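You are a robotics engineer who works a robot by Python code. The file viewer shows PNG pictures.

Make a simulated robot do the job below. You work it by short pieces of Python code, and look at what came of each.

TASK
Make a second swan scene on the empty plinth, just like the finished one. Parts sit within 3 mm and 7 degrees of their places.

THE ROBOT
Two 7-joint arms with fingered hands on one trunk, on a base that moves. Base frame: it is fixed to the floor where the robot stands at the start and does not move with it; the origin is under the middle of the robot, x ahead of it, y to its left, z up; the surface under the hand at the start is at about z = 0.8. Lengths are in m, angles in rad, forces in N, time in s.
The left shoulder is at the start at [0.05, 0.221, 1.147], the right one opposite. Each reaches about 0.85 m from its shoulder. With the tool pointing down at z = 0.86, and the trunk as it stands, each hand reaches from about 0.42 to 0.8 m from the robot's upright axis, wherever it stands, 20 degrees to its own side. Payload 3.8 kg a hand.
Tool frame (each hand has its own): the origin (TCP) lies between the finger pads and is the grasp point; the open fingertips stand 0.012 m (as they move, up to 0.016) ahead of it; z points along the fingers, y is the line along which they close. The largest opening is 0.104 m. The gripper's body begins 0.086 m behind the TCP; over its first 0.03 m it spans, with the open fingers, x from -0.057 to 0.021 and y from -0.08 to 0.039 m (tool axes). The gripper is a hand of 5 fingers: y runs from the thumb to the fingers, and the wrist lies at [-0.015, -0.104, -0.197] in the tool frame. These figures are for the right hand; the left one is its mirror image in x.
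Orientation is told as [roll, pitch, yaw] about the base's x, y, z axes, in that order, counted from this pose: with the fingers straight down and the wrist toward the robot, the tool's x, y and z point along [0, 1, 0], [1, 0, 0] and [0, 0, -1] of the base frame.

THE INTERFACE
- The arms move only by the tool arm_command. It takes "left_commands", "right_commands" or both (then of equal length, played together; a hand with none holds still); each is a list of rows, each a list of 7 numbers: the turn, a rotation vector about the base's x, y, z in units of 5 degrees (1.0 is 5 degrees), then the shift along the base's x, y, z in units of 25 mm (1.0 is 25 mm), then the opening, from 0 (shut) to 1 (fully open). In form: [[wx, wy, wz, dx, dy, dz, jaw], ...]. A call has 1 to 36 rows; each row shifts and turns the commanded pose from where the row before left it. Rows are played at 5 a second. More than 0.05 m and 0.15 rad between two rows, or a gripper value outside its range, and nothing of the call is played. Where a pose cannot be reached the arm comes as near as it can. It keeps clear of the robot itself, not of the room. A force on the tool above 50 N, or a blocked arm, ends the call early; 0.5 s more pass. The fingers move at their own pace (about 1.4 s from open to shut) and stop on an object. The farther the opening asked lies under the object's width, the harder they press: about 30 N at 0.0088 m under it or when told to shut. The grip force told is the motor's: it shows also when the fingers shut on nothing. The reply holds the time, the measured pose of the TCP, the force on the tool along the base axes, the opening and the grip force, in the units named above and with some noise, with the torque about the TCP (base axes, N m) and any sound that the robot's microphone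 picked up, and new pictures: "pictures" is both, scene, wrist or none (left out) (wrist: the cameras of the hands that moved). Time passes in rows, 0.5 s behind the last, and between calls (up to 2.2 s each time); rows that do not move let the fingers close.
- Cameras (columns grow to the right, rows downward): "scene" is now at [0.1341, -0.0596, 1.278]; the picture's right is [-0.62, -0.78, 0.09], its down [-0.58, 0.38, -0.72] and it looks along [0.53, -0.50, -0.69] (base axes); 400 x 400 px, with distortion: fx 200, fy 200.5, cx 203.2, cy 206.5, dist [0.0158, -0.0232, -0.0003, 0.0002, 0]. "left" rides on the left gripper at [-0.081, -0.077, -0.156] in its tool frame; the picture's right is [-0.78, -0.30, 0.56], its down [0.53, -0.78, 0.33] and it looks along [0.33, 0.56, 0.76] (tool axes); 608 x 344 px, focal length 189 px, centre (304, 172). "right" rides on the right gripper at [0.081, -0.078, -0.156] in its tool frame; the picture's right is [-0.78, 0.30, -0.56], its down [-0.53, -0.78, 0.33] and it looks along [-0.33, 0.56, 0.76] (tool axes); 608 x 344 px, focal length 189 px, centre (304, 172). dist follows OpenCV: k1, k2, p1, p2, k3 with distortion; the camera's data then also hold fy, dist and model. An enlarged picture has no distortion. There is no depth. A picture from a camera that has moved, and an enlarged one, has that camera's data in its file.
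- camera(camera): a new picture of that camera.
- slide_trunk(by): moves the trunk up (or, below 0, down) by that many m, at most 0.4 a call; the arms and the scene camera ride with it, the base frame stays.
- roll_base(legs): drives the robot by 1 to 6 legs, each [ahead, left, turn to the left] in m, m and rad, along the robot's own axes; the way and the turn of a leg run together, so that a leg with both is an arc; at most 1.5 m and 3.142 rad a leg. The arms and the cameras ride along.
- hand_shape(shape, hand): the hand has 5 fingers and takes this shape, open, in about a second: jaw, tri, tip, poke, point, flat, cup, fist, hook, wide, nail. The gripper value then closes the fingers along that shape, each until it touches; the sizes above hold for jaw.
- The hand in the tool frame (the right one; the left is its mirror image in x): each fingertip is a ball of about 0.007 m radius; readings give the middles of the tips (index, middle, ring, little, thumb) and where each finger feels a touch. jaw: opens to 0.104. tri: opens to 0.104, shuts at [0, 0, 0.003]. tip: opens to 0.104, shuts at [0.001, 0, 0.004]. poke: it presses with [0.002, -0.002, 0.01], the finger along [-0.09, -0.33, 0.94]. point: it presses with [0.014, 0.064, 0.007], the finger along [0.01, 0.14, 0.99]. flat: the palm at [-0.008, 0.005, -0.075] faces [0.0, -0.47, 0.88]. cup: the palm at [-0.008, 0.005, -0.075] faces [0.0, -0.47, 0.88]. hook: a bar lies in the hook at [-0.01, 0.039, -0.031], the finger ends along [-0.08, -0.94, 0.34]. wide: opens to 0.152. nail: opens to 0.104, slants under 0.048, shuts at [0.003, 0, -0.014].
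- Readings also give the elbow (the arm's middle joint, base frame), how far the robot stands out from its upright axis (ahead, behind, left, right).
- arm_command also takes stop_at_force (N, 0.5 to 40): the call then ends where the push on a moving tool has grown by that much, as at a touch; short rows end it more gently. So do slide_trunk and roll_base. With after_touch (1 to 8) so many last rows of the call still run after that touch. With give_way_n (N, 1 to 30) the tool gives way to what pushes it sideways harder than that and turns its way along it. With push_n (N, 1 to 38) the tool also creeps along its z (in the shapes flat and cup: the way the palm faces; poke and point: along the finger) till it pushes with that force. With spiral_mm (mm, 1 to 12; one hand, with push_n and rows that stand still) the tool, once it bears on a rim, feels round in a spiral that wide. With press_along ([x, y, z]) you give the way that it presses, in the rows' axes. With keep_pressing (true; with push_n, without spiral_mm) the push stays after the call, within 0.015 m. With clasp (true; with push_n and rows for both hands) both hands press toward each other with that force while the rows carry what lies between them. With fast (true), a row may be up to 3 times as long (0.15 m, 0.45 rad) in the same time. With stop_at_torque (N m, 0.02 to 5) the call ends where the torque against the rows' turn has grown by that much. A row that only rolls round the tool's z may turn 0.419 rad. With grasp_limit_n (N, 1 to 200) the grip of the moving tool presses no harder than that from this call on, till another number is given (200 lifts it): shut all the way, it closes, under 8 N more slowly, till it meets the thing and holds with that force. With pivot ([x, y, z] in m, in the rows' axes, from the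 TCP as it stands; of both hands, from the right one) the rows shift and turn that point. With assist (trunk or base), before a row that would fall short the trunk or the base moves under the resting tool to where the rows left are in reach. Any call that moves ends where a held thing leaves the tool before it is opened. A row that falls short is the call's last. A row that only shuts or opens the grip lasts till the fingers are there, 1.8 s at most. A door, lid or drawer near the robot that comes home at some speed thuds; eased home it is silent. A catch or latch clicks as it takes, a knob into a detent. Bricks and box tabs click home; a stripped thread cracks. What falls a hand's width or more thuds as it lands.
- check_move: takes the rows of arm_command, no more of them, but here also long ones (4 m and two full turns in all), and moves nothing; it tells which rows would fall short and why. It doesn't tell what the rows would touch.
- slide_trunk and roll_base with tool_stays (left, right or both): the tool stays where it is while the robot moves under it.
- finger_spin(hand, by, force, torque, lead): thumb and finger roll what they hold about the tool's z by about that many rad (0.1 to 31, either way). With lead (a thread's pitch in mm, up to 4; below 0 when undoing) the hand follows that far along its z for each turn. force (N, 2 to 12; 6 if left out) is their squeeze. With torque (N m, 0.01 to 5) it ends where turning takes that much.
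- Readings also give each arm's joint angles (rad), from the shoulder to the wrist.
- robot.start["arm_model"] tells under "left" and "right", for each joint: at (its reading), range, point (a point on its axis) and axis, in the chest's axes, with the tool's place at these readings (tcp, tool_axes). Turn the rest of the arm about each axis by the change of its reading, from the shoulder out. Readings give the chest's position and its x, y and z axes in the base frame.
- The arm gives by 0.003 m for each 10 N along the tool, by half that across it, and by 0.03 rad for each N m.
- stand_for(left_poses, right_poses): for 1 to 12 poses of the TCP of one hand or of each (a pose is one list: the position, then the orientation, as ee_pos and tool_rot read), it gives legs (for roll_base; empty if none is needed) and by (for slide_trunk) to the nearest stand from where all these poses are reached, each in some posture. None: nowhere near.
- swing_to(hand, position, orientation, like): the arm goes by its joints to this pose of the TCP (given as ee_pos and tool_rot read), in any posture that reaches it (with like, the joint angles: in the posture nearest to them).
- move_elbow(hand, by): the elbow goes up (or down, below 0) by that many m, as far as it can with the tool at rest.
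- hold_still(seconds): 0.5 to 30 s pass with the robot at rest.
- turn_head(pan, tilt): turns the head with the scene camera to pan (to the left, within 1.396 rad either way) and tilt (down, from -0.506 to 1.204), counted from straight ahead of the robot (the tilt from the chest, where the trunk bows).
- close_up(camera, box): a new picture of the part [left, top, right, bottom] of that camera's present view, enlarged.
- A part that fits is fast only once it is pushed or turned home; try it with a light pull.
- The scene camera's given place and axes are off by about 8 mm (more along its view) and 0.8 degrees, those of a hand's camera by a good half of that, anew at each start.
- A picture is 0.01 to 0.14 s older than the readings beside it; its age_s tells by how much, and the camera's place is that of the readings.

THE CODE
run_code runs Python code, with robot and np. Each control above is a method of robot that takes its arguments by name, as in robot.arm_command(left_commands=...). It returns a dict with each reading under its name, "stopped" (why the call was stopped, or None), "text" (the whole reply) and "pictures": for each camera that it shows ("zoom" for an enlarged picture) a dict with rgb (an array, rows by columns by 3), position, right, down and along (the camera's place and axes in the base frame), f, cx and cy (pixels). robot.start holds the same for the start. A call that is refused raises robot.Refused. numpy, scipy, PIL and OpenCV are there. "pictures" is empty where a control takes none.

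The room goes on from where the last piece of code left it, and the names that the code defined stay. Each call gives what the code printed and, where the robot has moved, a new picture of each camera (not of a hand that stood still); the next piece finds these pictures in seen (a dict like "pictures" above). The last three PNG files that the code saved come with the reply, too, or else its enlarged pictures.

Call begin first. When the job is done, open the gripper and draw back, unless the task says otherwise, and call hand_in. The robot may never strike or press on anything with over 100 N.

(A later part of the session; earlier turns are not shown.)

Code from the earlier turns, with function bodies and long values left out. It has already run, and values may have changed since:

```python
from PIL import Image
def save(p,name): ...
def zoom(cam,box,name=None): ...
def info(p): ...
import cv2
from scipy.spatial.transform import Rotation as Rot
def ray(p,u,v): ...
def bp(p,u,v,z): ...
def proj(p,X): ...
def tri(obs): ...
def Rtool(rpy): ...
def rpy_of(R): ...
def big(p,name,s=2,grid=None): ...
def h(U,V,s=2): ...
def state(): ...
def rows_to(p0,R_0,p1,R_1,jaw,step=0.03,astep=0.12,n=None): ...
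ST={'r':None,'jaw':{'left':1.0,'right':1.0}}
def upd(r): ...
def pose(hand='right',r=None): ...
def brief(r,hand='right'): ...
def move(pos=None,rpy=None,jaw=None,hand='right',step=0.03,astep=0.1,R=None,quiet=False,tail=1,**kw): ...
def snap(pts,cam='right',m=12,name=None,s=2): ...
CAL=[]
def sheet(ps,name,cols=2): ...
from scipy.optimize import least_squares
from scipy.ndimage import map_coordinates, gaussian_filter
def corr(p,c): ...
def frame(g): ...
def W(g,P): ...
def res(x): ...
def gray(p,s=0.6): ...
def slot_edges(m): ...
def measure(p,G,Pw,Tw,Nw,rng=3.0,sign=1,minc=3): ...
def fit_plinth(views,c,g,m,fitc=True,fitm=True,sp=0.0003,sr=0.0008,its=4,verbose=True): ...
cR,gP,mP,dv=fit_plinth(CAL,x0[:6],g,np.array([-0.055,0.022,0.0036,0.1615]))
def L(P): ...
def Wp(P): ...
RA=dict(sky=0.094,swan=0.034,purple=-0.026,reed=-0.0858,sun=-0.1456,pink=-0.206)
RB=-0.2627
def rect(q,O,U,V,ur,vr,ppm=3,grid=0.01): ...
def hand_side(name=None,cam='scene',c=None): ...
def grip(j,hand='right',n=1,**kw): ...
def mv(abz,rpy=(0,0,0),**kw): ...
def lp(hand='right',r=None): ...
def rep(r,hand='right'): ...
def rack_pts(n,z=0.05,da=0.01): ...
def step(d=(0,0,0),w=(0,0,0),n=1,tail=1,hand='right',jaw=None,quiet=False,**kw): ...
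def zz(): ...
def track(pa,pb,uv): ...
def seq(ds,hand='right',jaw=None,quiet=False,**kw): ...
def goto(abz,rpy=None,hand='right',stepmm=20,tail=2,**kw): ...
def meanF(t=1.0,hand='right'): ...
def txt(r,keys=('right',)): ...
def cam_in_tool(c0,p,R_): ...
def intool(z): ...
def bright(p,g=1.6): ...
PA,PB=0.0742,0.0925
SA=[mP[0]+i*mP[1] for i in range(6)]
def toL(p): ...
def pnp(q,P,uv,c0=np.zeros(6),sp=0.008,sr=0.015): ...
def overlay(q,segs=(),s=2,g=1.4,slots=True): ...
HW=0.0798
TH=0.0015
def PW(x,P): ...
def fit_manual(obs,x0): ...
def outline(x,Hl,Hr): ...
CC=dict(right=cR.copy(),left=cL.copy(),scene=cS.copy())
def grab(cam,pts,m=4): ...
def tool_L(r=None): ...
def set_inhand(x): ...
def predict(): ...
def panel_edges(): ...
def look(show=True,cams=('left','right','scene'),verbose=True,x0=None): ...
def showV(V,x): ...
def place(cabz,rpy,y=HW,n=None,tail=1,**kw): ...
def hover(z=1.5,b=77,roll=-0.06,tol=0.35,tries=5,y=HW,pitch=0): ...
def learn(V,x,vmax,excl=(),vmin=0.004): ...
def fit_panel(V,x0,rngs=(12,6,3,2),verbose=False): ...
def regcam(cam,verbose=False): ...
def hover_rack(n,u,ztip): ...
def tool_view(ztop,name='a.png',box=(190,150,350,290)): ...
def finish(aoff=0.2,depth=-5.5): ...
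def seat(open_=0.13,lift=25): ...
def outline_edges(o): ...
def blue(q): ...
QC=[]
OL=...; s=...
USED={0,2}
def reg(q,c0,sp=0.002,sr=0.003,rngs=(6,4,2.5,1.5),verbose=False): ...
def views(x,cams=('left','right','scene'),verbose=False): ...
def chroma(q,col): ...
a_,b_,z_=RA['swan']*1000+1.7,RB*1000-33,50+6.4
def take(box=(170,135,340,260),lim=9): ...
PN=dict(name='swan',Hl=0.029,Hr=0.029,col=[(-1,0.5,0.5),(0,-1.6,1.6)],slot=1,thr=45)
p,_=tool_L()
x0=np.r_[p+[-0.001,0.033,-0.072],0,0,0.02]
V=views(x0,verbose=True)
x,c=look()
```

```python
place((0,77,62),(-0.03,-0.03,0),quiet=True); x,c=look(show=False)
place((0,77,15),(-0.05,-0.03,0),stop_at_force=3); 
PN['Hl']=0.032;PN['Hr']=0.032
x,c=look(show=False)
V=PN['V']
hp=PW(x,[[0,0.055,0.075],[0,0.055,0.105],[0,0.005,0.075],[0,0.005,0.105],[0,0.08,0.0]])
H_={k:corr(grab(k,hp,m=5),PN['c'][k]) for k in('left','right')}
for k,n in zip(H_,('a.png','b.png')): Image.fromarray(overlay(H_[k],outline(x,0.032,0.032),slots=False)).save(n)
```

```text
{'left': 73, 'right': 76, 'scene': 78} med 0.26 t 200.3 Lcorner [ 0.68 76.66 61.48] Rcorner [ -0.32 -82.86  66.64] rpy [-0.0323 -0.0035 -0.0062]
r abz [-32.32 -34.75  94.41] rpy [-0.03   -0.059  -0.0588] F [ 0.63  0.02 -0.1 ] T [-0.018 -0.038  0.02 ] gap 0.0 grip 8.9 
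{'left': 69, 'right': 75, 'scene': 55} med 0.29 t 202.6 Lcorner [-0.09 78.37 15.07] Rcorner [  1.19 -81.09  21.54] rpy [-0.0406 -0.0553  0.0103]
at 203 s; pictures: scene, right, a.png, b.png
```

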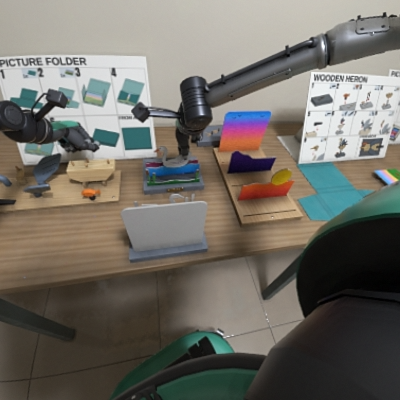

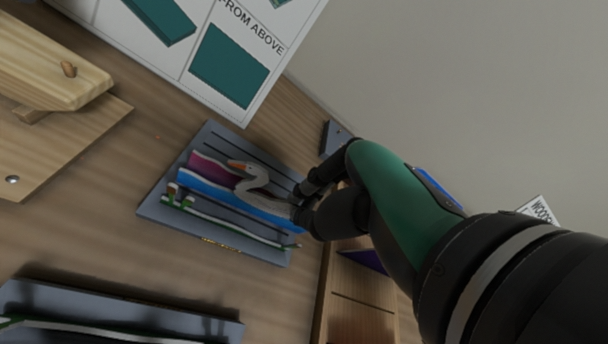

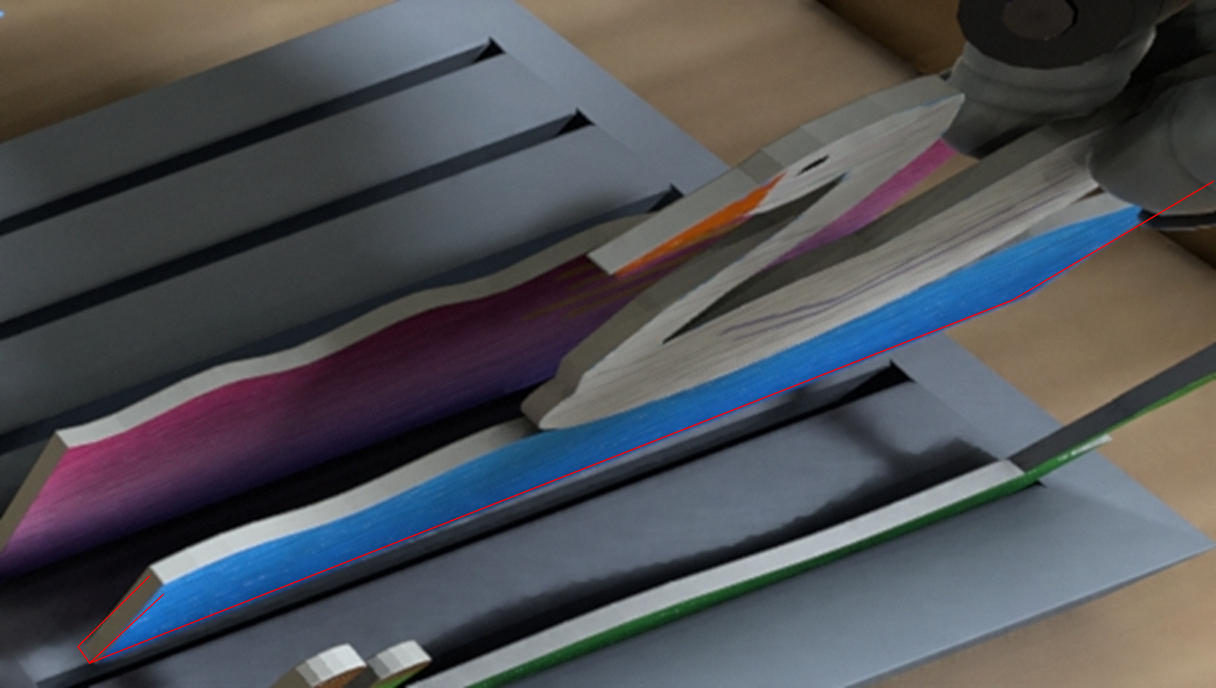

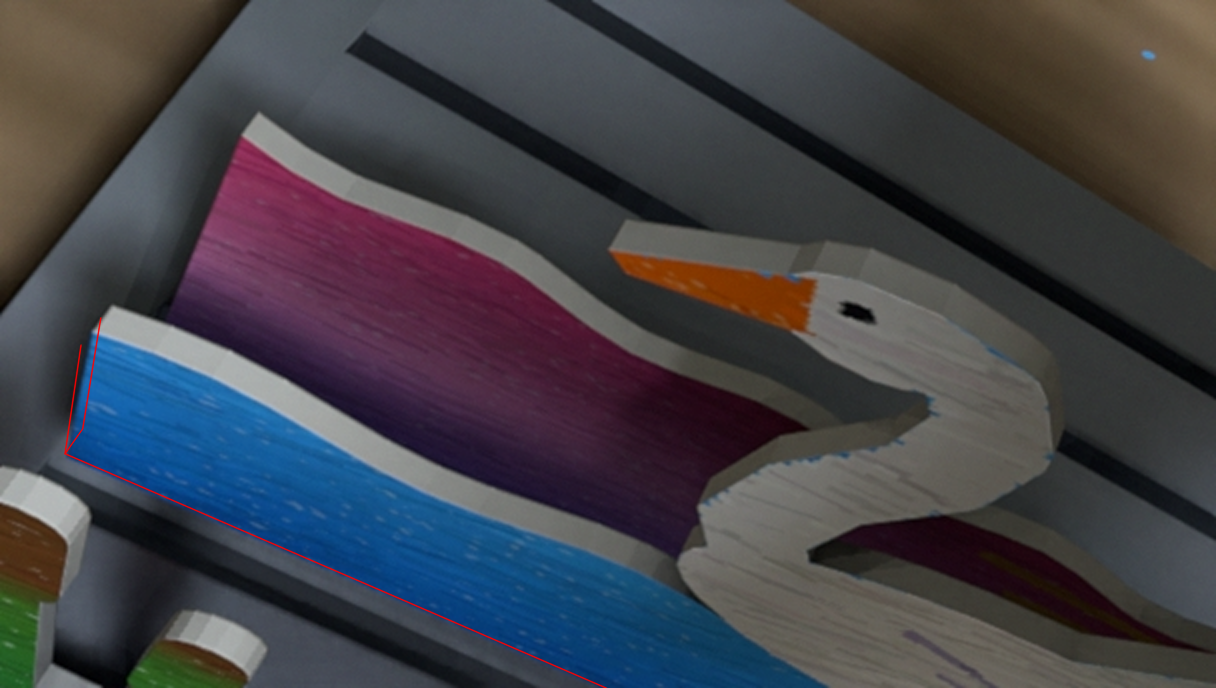

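```python
hl,hr=H_['left'],H_['right']
Bk,e1=tri([(hl,*h(610,274)),(hr,*h(609,250))]); Tl,e2=tri([(hl,*h(163,585)),(hr,*h(92,330))]); Bl,e3=tri([(hl,*h(93,661)),(hr,*h(70,454))])
print(Bk,e1,Tl,e2,Bl,e3)
x=PN['x']; R_=Rot.from_euler('xyz',x[3:6]).as_matrix()
for P in (Bk,Tl,Bl): print((R_.T@(P-x[:3])*1000).round(2))
```

```text
[-0.0353  0.0494  0.1046] [0. 0.] [-0.0354  0.0795  0.0481] [0.0002 0.0002] [-0.0347  0.0779  0.0155] [0. 0.]
[ 2.46 47.25 88.31]
[-0.45 79.6  33.16]
[-1.53 79.32  0.46]
at 203 s; pictures: none, as the robot has not moved
```

```python
def chroma_lin(q,col):
    I=np.asarray(q['rgb'],float)/255; I=gaussian_filter(I**1.3,(0.7,0.7,0))*255
    return np.maximum((I@np.atleast_2d(np.array(col,float)).T).min(2),0)
def blob(q,X,r=14):
    uv=proj(q,X)[0]; C=chroma(q,(1,-0.3,-0.7)); H,W_=C.shape
    yy,xx=np.mgrid[:H,:W_]; I=np.asarray(q['rgb'],float)
    w=((C>95)&(I[...,1]>I[...,2]*1.5)&((xx-uv[0])**2+(yy-uv[1])**2<(r*q['f']/250)**2)).astype(float)
    return (np.array([(w*xx).sum(),(w*yy).sum()])/w.sum()) if w.sum()>15 else None
def fit_panel(V,x0,rngs=(12,6,3,2),verbose=False):
    base=panel_edges(); x=np.array(x0); C={k:chroma(q,PN['col']) for k,q in V.items()}; CLn={k:chroma_lin(q,PN['col']) for k,q in V.items()}
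    ED={k:[np.vstack([b,c]) for b,c in zip(base,PN['cont'][k])] if k in PN.get('cont',{}) else base for k in V}
    BL={}
    if 'beak' in PN:
        for k in ('left','right'):
            u=blob(V[k],PW(x,PN['beak']))
            if u is not None: BL[k]=u
    for rng in rngs:
        M={}
        R_=Rot.from_euler('xyz',x[3:6]).as_matrix()
        for k,q in V.items():
            P,T,N=ED[k]; Pw=PW(x,P)
            uv,n,ok=measure(q,C[k] if rng>4 else CLn[k],Pw,T@R_.T,N@R_.T,rng=rng,minc=PN['thr']/4 if rng>4 else 0.7)
            i=uv+n*2; o=uv-n*2.5
            ci=map_coordinates(C[k],[i[:,1],i[:,0]],order=1,mode='nearest'); co=map_coordinates(C[k],[o[:,1],o[:,0]],order=1,mode='nearest')
            ok&=(ci>PN['thr'])&(co<ci-PN['thr']*0.7)&(Pw[:,2]>0.001)
            for occ in PN.get('occ',[]): ok&=~occ(q['position'],Pw)
            if (q['position']-x[:3])@R_[:,0]>-0.012: ok[:]=False
            M[k]=(uv,n,ok)
        f=lambda x_:np.concatenate([((proj(V[k],PW(x_,ED[k][0]))-M[k][0])*M[k][1]).sum(1)[M[k][2]] for k in V]+[np.tile((proj(V[k],PW(x_,PN['beak']))[0]-u)*0.5,12) for k,u in BL.items()]+[(x_-x0)/np.array([0.003]*3+[0.05]*3)*0.3])
        s=least_squares(f,x,x_scale=0.001,loss='cauchy',f_scale=max(0.4,rng/4)); x=s.x
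    if verbose: print({k:int(M[k][2].sum()) for k in M},list(BL),'med',np.median(np.abs(s.fun)).round(2),end='')
    return x
def learn(V,x,vmax,excl=(),vmin=0.004,cams=('right','scene')):
    PN['cont']={}
    R_=Rot.from_euler('xyz',x[3:6]).as_matrix()
    for k in cams:
        q=V[k]
        C=chroma(q,PN['col']); ys=np.arange(-HW-0.004,HW+0.004,0.0004); vs=np.arange(-0.003,vmax,0.0004)
        yy,vv=np.meshgrid(ys,vs); P=np.stack([np.full(yy.size,-TH),yy.ravel(),vv.ravel()],1); uv=proj(q,PW(x,P))
        I=map_coordinates(C,[uv[:,1],uv[:,0]],order=1,cval=np.nan).reshape(yy.shape)
        bad=cv2.dilate(np.isnan(I).astype(np.uint8),np.ones((11,11)))>0
        I=gaussian_filter(np.nan_to_num(I),1.5); lev=max(PN['thr'],0.5*np.median(I[I>PN['thr']]))
        cs,_=cv2.findContours((I>lev).astype(np.uint8),cv2.RETR_EXTERNAL,cv2.CHAIN_APPROX_NONE)
        gy,gx=np.gradient(gaussian_filter(I,2)); E=[]
        for c in cs:
            if len(c)<60: continue
            for j,i in c[::8,0]:
                y,v=ys[j],vs[i]
                if v<vmin or v>vmax-0.003 or abs(y)>HW-0.002 or bad[i,j] or any(lo<y<hi for lo,hi in excl): continue
                n=np.array([0,gx[i,j],gy[i,j]]); n/=np.linalg.norm(n)+1e-9
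                if n[2]>-0.2: continue
                E.append(([-TH,y,v],[0,n[2],-n[1]],n))
        if not E: continue
        P,T,N=[np.array(e,float) for e in zip(*E)]
        uv,n,ok=measure(q,chroma_lin(q,PN['col']),PW(x,P),T@R_.T,N@R_.T,rng=2.5,minc=0.7)
        Pn=[]
        for u in uv:
            o,d=ray(q,*u); o=R_.T@(o-x[:3]); d=R_.T@d; Pn.append(o+d*(-TH-o[0])/d[0])
        PN['cont'][k]=(np.array(Pn)[ok],T[ok],N[ok])
    print({k:len(v[0]) for k,v in PN['cont'].items()})
def views(x,cams=('left','right','scene'),verbose=False):
    pts=np.vstack([[[aa,b,0] for aa in (-0.075,0.075) for b in(-0.093,0.093)],PW(x,[[0,s*HW,z] for s in(1,-1) for z in (0,min(PN['Hl'],PN.get('Hv',0.07)))]+PN.get('inview',[]))])
    V={}
    for cam in cams:
        q=grab(cam,pts,m=3); c=reg(q,CC[cam],rngs=(3,2,1.5) if cam=='scene' else (5,3,2,1.5),sp=0.0012,sr=0.002,verbose=verbose); V[cam]=corr(q,c); PN.setdefault('c',{})[cam]=c
    return V
PN['inview']=[[0,0.03,0.102]]
V=views(x); x=fit_panel(V,x,verbose=True); print(x); R_=Rot.from_euler('xyz',x[3:6]).as_matrix()
for P in (Bk,Tl,Bl): print((R_.T@(P-x[:3])*1000).round(2))
us={k:blob(V[k],Bk+[0,-0.008,0.002]) for k in('left','right')}; print(us)
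Bc,e=tri([(V[k],*u) for k,u in us.items()]); print(Bc,e,R_.T@(Bc-x[:3]))
```

```text
{'left': 72, 'right': 74, 'scene': 56} [] med 0.1[-0.0332 -0.0017  0.02   -0.044  -0.0073  0.0082]
[-1.15 47.31 86.84]
[-1.41 79.85 31.73]
[-0.91 79.68 -0.98]
{'left': array([393.3902,  92.3171]), 'right': array([342.7593, 113.2222])}
[-0.0361  0.0413  0.11  ] [0.0002 0.0002] [-0.0019  0.0389  0.0919]
at 203 s; pictures: 532_zoom.png, 534_zoom.png, 536_zoom.png
```

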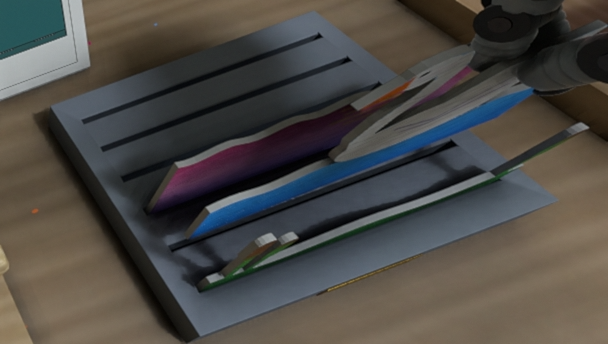

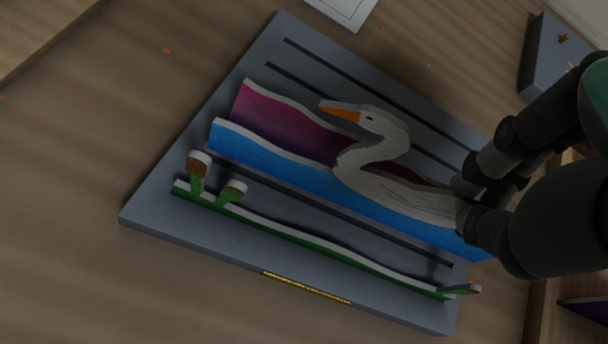

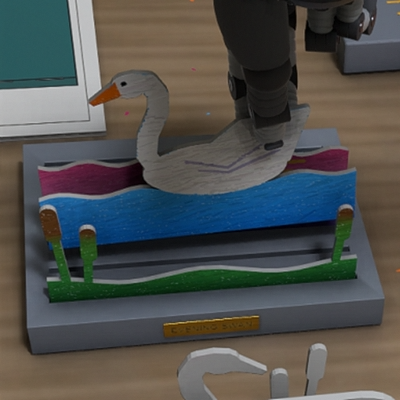

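```python
PN['beak']=R_.T@(Bc-x[:3]); PN['x']=x; PN['V']=V; set_inhand(x)
learn(V,x,0.042,vmin=0.02,cams=('left','right','scene'))
x,c,ok=hover(z=1.8,tol=0.3,tries=7,roll=-0.05)
if ok:
    seq([(0,0,-2.2)]*2+[(0,0,0)],stop_at_force=3)
    x,c=look()
else: showV(PN['V'],x)
```

```text
{'left': 49, 'right': 49, 'scene': 48}
{'left': 114, 'right': 121, 'scene': 105} ['left', 'right'] med 0.12 t 203.4 Lcorner [ 0.02 75.58  1.4 ] Rcorner [  0.82 -83.82   9.29] rpy [-0.0494 -0.009   0.0055]
r abz [-31.5  -34.66  74.61] rpy [-0.037  -0.058  -0.0638] F [-0.31 -0.33 -0.5 ] T [-0.029  0.021  0.02 ] gap 0.0 grip 8.7 
{'left': 87, 'right': 90, 'scene': 80} ['left', 'right'] med 0.13 t 204.4 Lcorner [-0.02 75.91 -3.44] Rcorner [  0.67 -83.48   4.62] rpy [-0.0505 -0.0128  0.005 ]
at 204 s; pictures: scene, right, a.png, b.png, c.png
```

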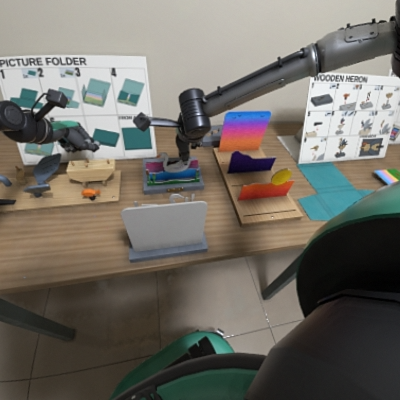

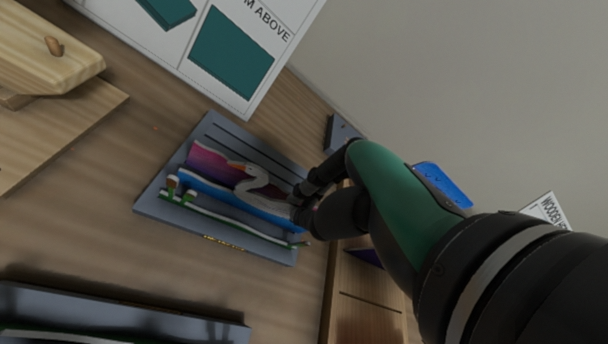

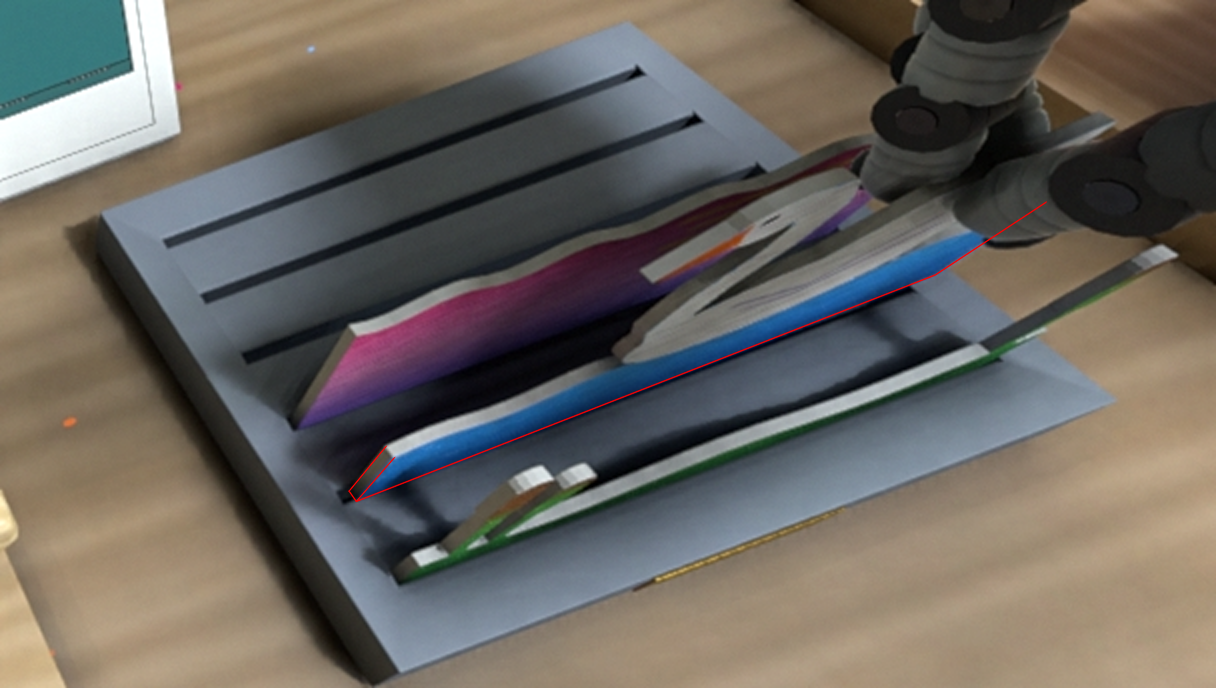

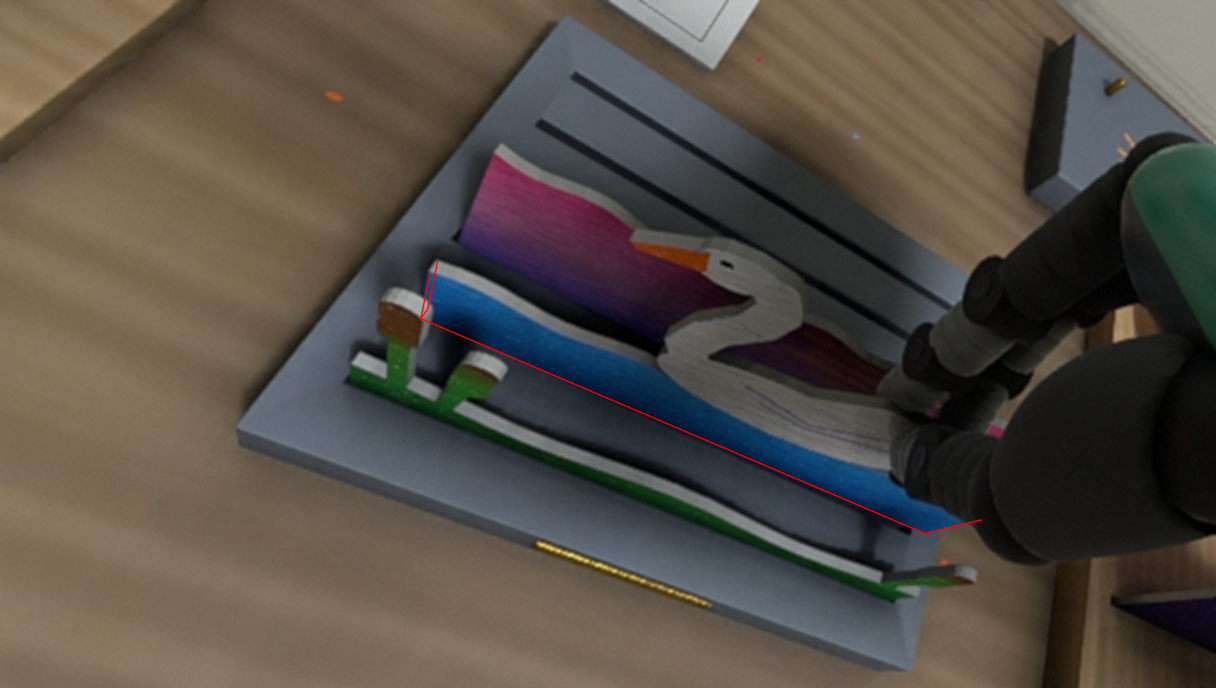

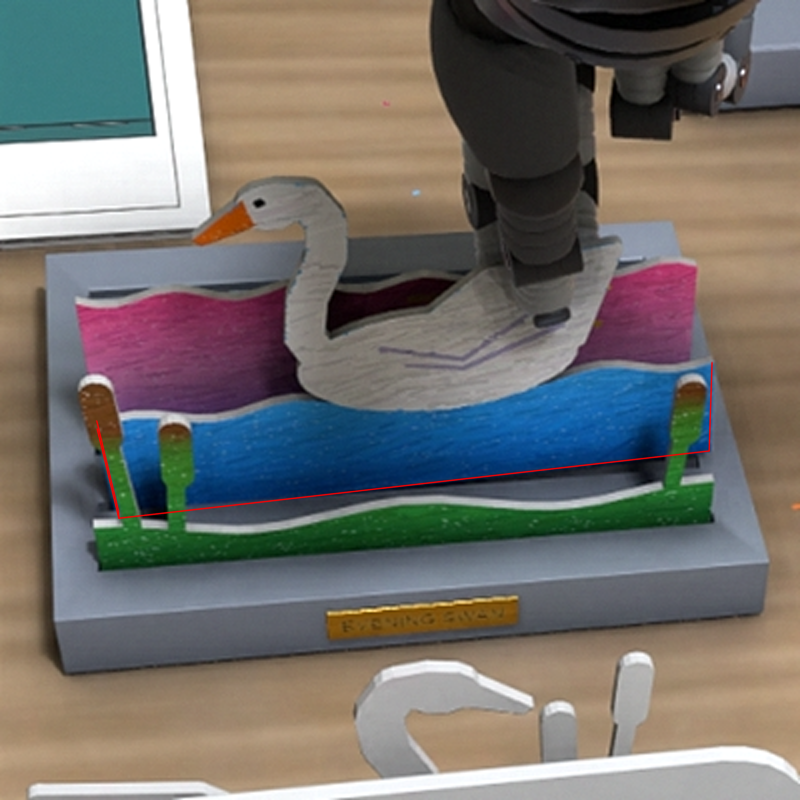

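```python
print(finish(aoff=0.0,depth=-5.0))
```

```text
r abz [-30.46 -32.57  74.91] rpy [-0.037  -0.042  -0.0748] F [0.38 0.14 0.1 ] T [-0.022  0.003  0.02 ] gap 0.0 grip 8.9 
{'left': 88, 'right': 91, 'scene': 80} ['left', 'right'] med 0.12 t 205.5 Lcorner [ 0.24 79.47 -2.66] Rcorner [ -0.1  -79.97   4.36] rpy [-0.044  -0.001  -0.0021]
r abz [-30.45 -34.92  68.11] rpy [ 0.     -0.039  -0.0718] F [-0.67  0.08  0.1 ] T [-0.013  0.006  0.   ] gap 0.0 grip 9.4 
{'left': 62, 'right': 65, 'scene': 53} ['left', 'right'] med 0.2 t 206.6 Lcorner [-0.15 79.12 -5.9 ] Rcorner [  0.47 -80.48  -5.54] rpy [-0.0023  0.004   0.0039]
True
at 207 s; pictures: scene, right, a.png, b.png, c.png
```

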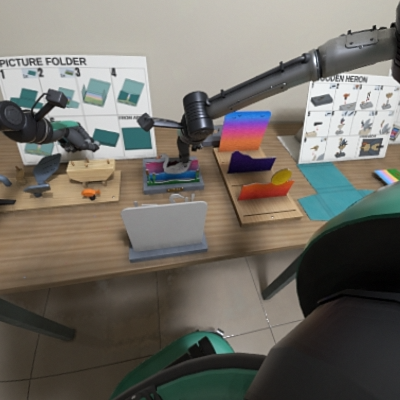

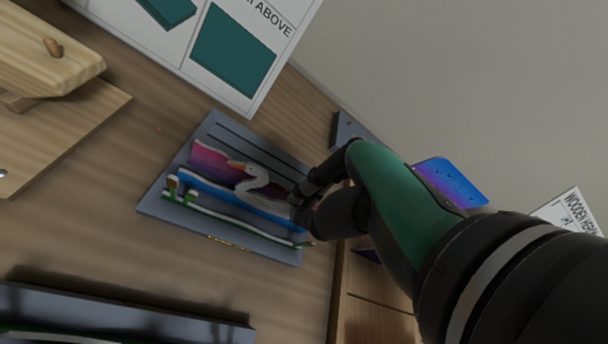

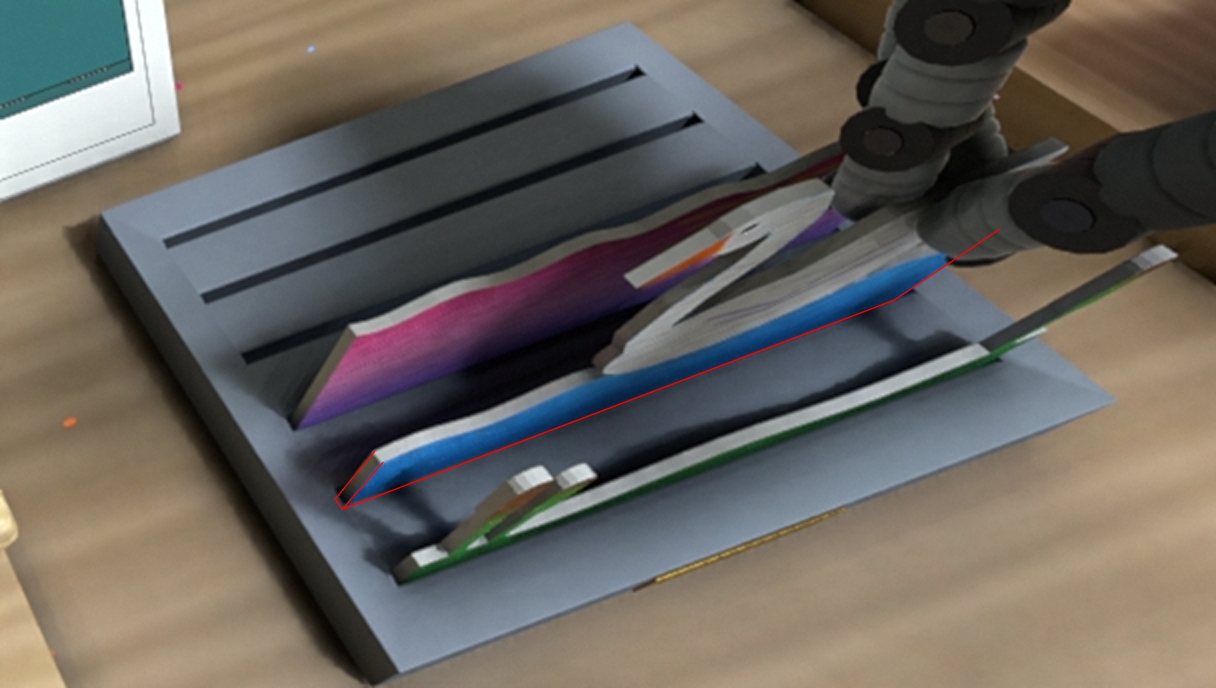

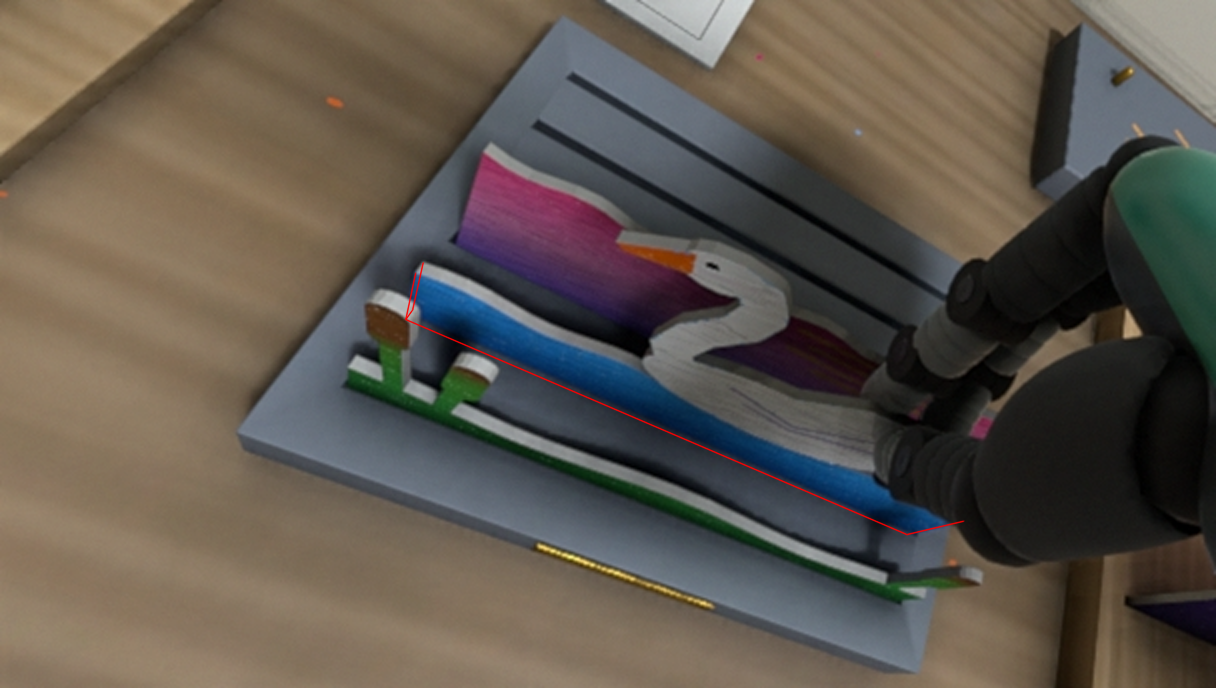

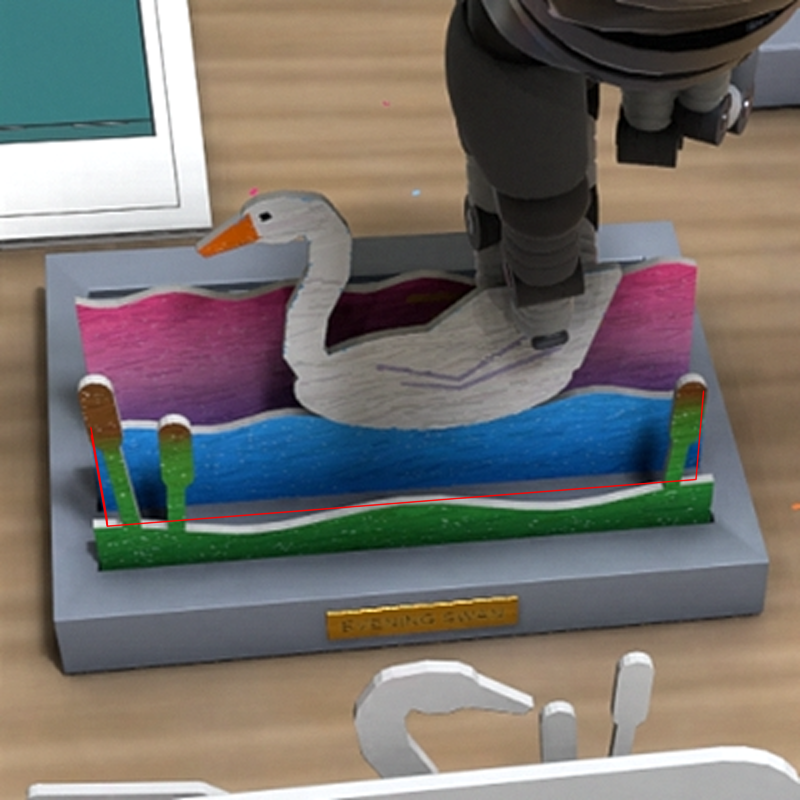

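```python
seat(open_=0.085,lift=30); USED.add(1)
```

```text
r abz [-30.82 -35.37  60.71] rpy [ 0.001  -0.039  -0.0718] F [-0.2   0.25  1.2 ] T [0.05  0.008 0.01 ] gap 0.0 grip 9.2 stopped in row 7 (right hand): the force on the tool changed by as much as was asked; the commanded pose now lies on the row's line, as far along as the tool got
{'left': 54, 'right': 56, 'scene': 52} ['right'] med 0.12 t 208.6 Lcorner [  0.    79.82 -12.49] Rcorner [  0.56 -79.78 -12.39] rpy [-0.0006 -0.004   0.0035]
r abz [-30.6  -35.39  59.01] rpy [ 0.001  -0.039  -0.0718] F [-0.71 -0.68  0.2 ] T [-0.009 -0.003  0.03 ] gap 0.0101 grip 0.1 
None
r abz [-30.87 -35.81  88.51] rpy [ 0.001  -0.039  -0.0718] F [-0.48  0.14 -0.8 ] T [-0.018 -0.038  0.02 ] gap 0.0101 grip 0.1 
{'left': 60, 'right': 56, 'scene': 54} ['right'] med 0.11 t 211.8 Lcorner [  0.13  79.25 -12.39] Rcorner [  0.35 -80.35 -12.4 ] rpy [ 0.0001 -0.0056  0.0014]
at 212 s; pictures: scene, right, a.png, b.png, c.png
```

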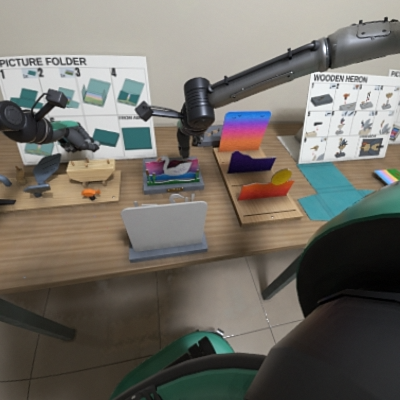

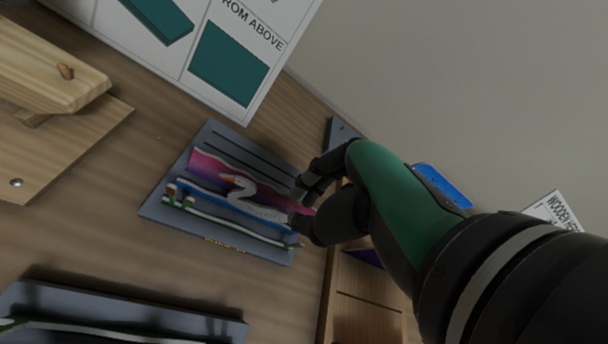

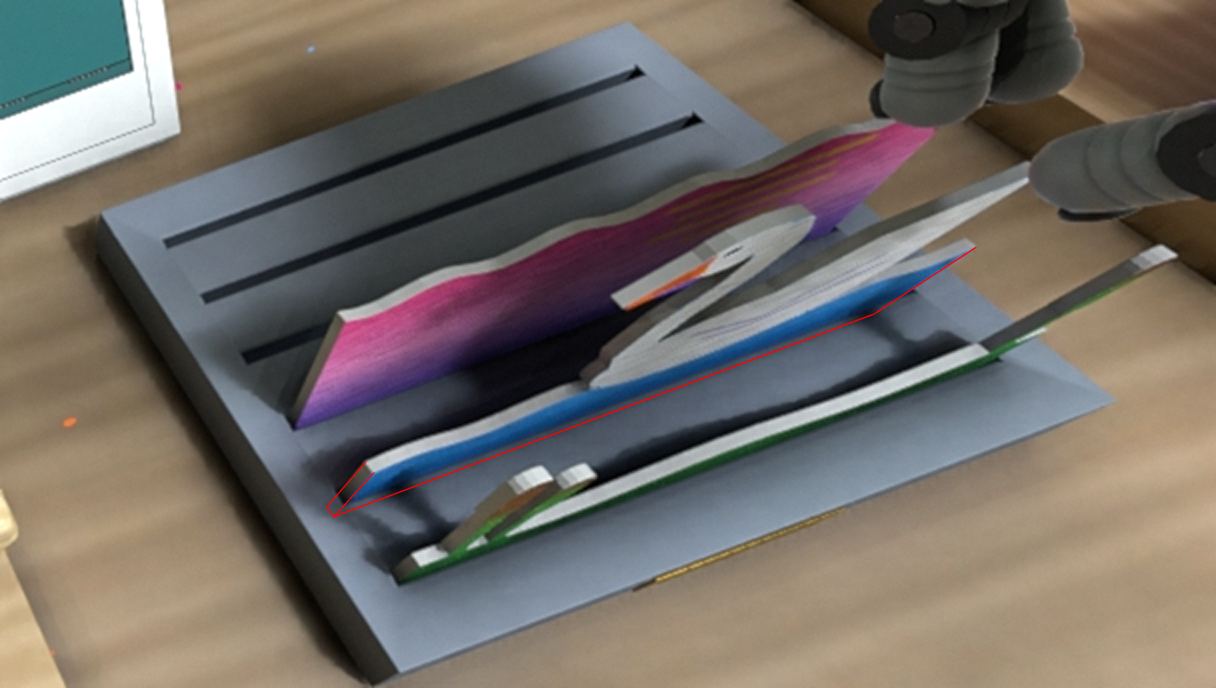

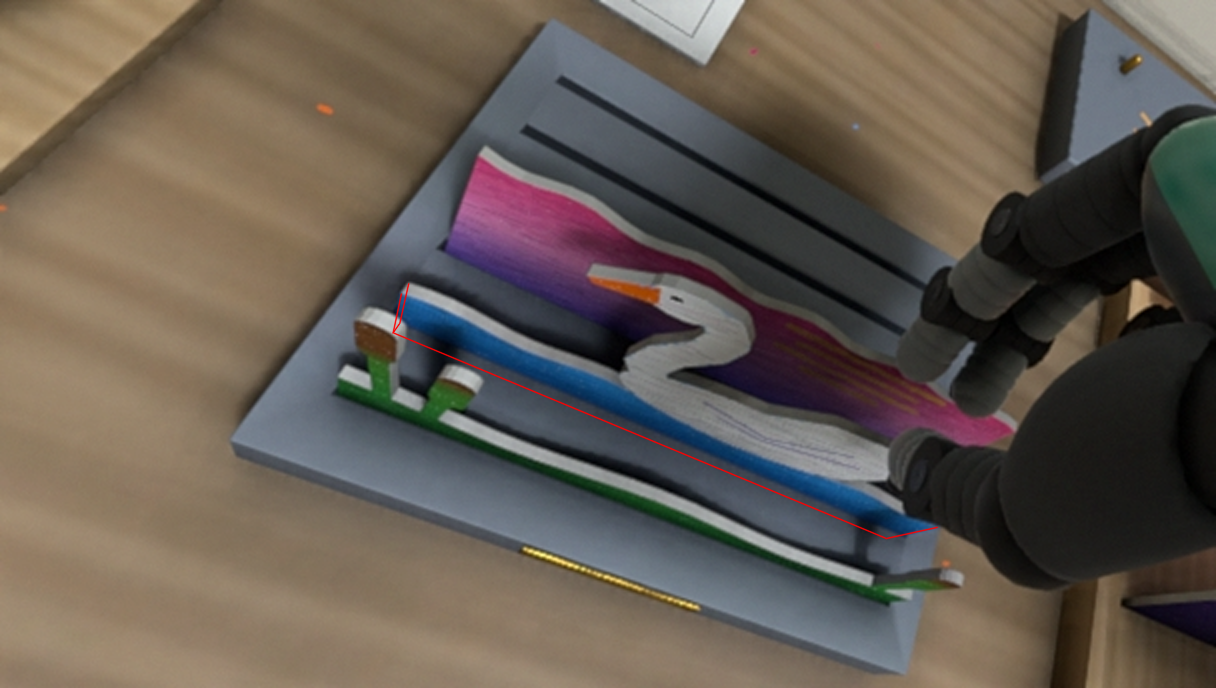

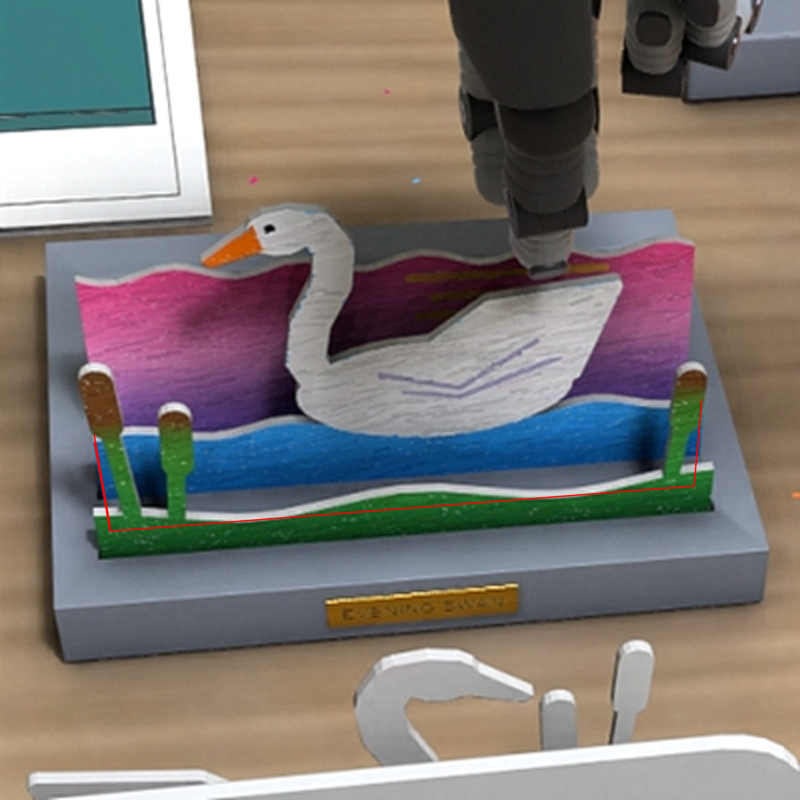

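```python
goto((-31,-35,150),(0,0,0.002),stepmm=25,tail=0)
grip(0.15)
seq([(9,0,0)]*2,hand='left')
a_,b_,z_=RA['purple']*1000+1.7,RB*1000+28,58+6.4
goto((a_,b_,150),(0,0,0.002),stepmm=25,tail=1)
goto((a_,b_,100),(0,0,0.002),stepmm=12,stop_at_force=3)
goto((a_,b_,z_),(0,0,0.002),stepmm=8,stop_at_force=3); print(ST['r'].get('right_touch'))
tool_view(-0.008)
```

```text
r abz [-31.83 -34.35 152.51] rpy [0.004  0.003  0.0042] F [-0.46 -0.49 -0.3 ] T [-0.067  0.008 -0.01 ] gap 0.0101 grip 0.0 
l abz [ 21.63 209.59  75.41] rpy [-0.45   -0.003  -0.0008] F [-0.13  0.06 -0.2 ] T [0.019 0.007 0.01 ] gap 0.0001 grip 0.0 
r abz [ -22.85 -234.73  150.71] rpy [0.005  0.004  0.0042] F [ 0.19  0.07 -0.3 ] T [ 0.003 -0.009  0.05 ] gap 0.0157 grip 0.1 
r abz [ -23.54 -232.54   99.61] rpy [-0.002  -0.004   0.0032] F [-0.89  0.1  -0.1 ] T [ 0.019  0.007 -0.02 ] gap 0.0157 grip 0.1 
r abz [ -25.66 -234.91   65.01] rpy [-0.002  -0.003   0.0032] F [-0.77  0.36 -0.3 ] T [ 0.003 -0.009 -0.04 ] gap 0.0157 grip 0.0 
None
at 221 s; pictures: scene, right, left, a.png
```

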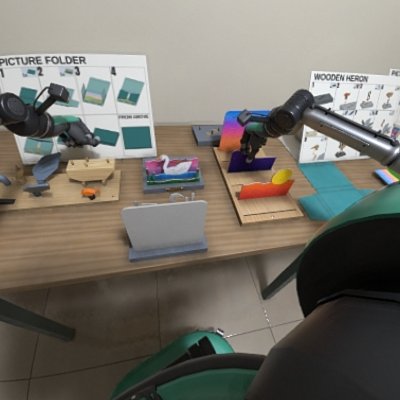

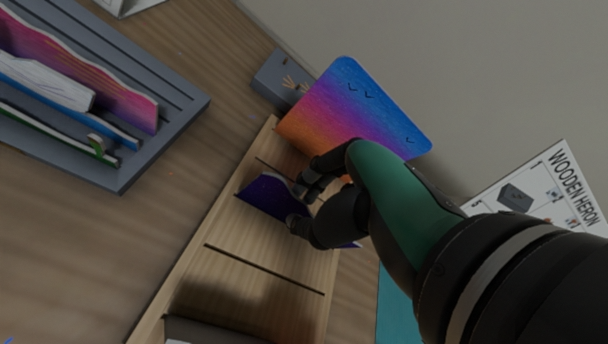

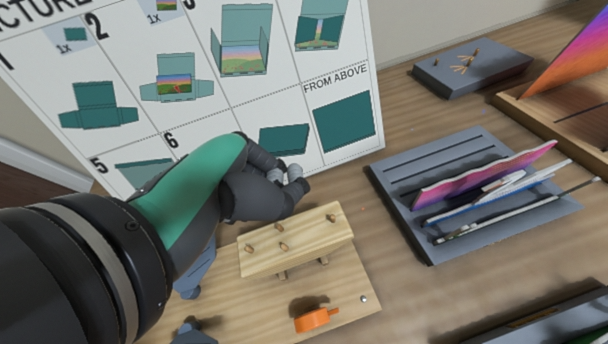

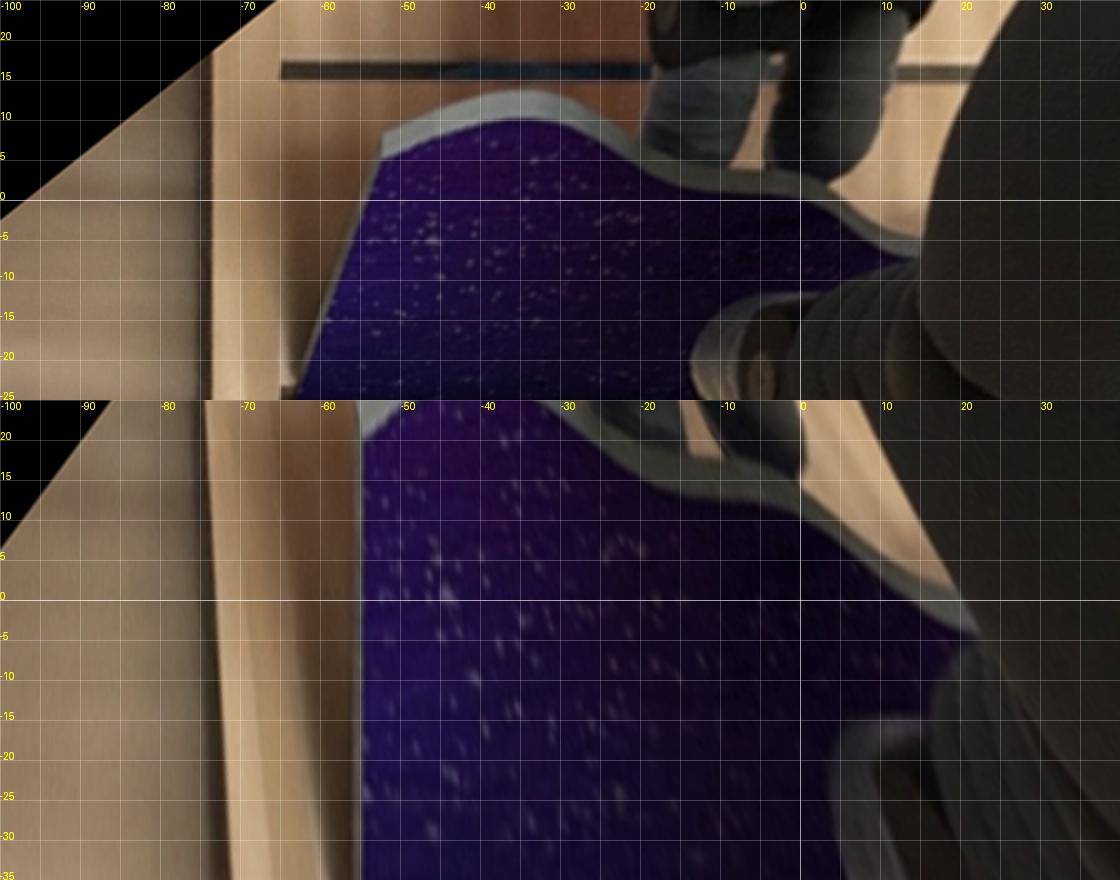

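```python
take(box=(210,150,380,275))
```

```text
r abz [ -25.15 -234.83   65.21] rpy [-0.002  -0.004   0.0012] F [ 0.57 -0.11  0.  ] T [-0.028 -0.01  -0.04 ] gap 0.0001 grip 8.7 
[[0.0089, 0.0008, 0.0054], [-0.0081, 0.0005, 0.0028], None, None, [0.0002, -0.0017, 0.0032]]
r abz [ -23.97 -235.46   85.71] rpy [-0.002  -0.007   0.0032] F [ 0.2  -0.25 -0.4 ] T [ 0.022 -0.003 -0.05 ] gap 0.0001 grip 9.0 
[[0.0089, 0.0011, 0.0037], [-0.0091, 0.002, 0.003], None, None, [-0.0002, -0.0013, 0.0027]]
r abz [ -24.44 -235.31  102.31] rpy [-0.002  -0.007   0.0032] F [-0.36  0.4  -0.9 ] T [ 0.008  0.035 -0.02 ] gap 0.0001 grip 9.0 
[[0.0095, 0.0015, 0.0044], [-0.0092, 0.0021, 0.0032], None, None, [0.0013, -0.0015, 0.0035]]
at 226 s; pictures: scene, right, a.png
```

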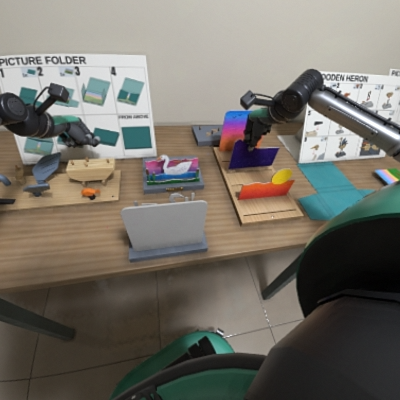

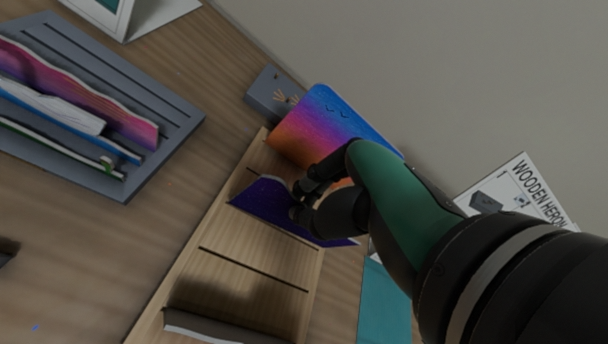

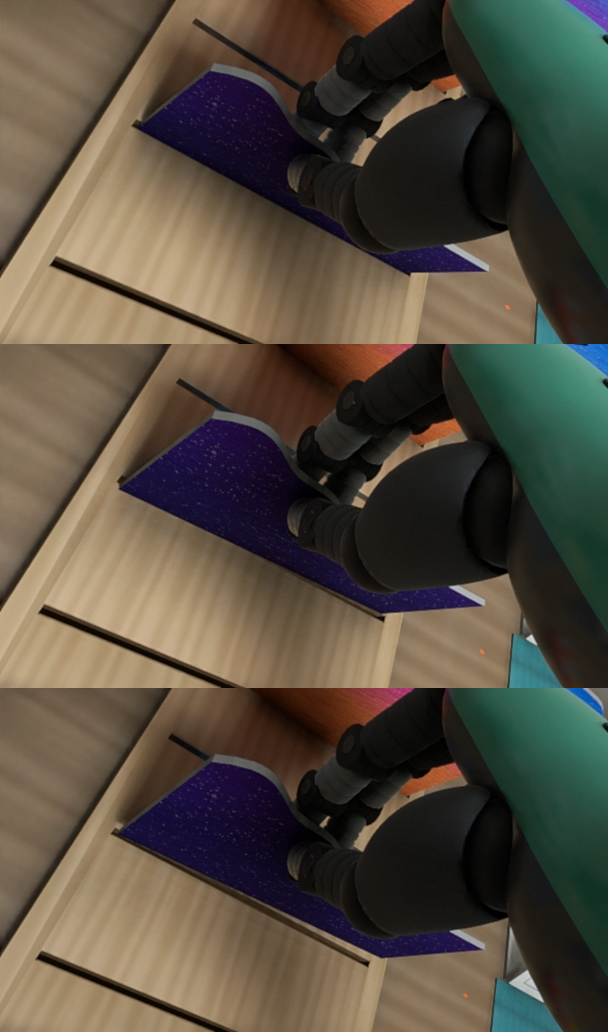

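```python
goto((-22,-235,195),(0,0,0.002),stepmm=25,tail=0)
goto((13,26,195),(0,0,-0.02),stepmm=28,tail=0)
goto((13,26,150),(0,0,-0.02),stepmm=15,stop_at_force=4)
def occ_plane(slot,prof):
    def f(o,P):
        t=(SA[slot]-o[0])/(P[:,0]-o[0]); X=o+(P-o)*t[:,None]
        return (t>0)&(t<1)&(np.abs(X[:,1])<0.0825)&(X[:,2]<prof(-X[:,1]*1000)/1000+0.007)
    return f
OCC={2:occ_plane(2,lambda u:np.full_like(u,52.)),
     1:occ_plane(1,lambda u:np.interp(u,[-80,-52,-50,-10,-8,10,20,56,58,80],[22,22,90,90,47,48,61,63,22,22])),
     3:occ_plane(3,lambda u:np.interp(u,[-80,-65,-40,-27,0,80],[86,93,80,77,60,60])),
     4:occ_plane(4,lambda u:np.interp(u,[-80,0,2,15,30,45,58,60,80],[68,68,90,110,115,110,90,70,70]))}
PN=dict(name='purple',Hl=0.094,Hr=0.069,Hv=0.094,col=[(-1,0,1),(0,-1,1),(1.6,-2,0.4)],slot=3,thr=35,occ=[OCC[1],OCC[2]])
p,_=tool_L(); x0=np.r_[p+[-0.002,-0.026,-0.082],0,0.02,0.0]
V=views(x0,verbose=True); x=fit_panel(V,x0,rngs=(20,12,6,3,2),verbose=True); set_inhand(x)
x,c=look()
```

```text
r abz [ -22.73 -235.33  195.51] rpy [-0.002   0.005   0.0022] F [-0.73 -0.91 -0.5 ] T [ 0.026 -0.012  0.01 ] gap 0.0001 grip 8.9 
r abz [ 11.52  25.34 193.71] rpy [ 0.004   0.005  -0.0228] F [1.53 0.77 1.  ] T [ 0.004 -0.041  0.02 ] gap 0.0001 grip 8.8 
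r abz [ 13.85  25.98 148.91] rpy [-0.007  -0.001  -0.0238] F [0. 0. 0.] T [-0.003  0.009 -0.01 ] gap 0.0001 grip 9.0 
reg n 72 91 med 0.1 dc [ 0.6  1.2 -0.1  0.3 -1.4  0.8]
reg n 44 72 med 0.11 dc [ 0.1 -0.4 -0.6  0.2  0.1  1.4]
reg n 17 96 med 0.095 dc [ 0.1 -0.3 -0.2 -0.9  0.1 -0.1]
{'left': 74, 'right': 77, 'scene': 63} [] med 0.25{'left': 74, 'right': 77, 'scene': 63} [] med 0.25 t 231.8 Lcorner [-0.62 81.23 66.97] Rcorner [  1.97 -78.29  62.94] rpy [0.0253 0.0416 0.0173]
at 232 s; pictures: scene, right, a.png, b.png, c.png
```

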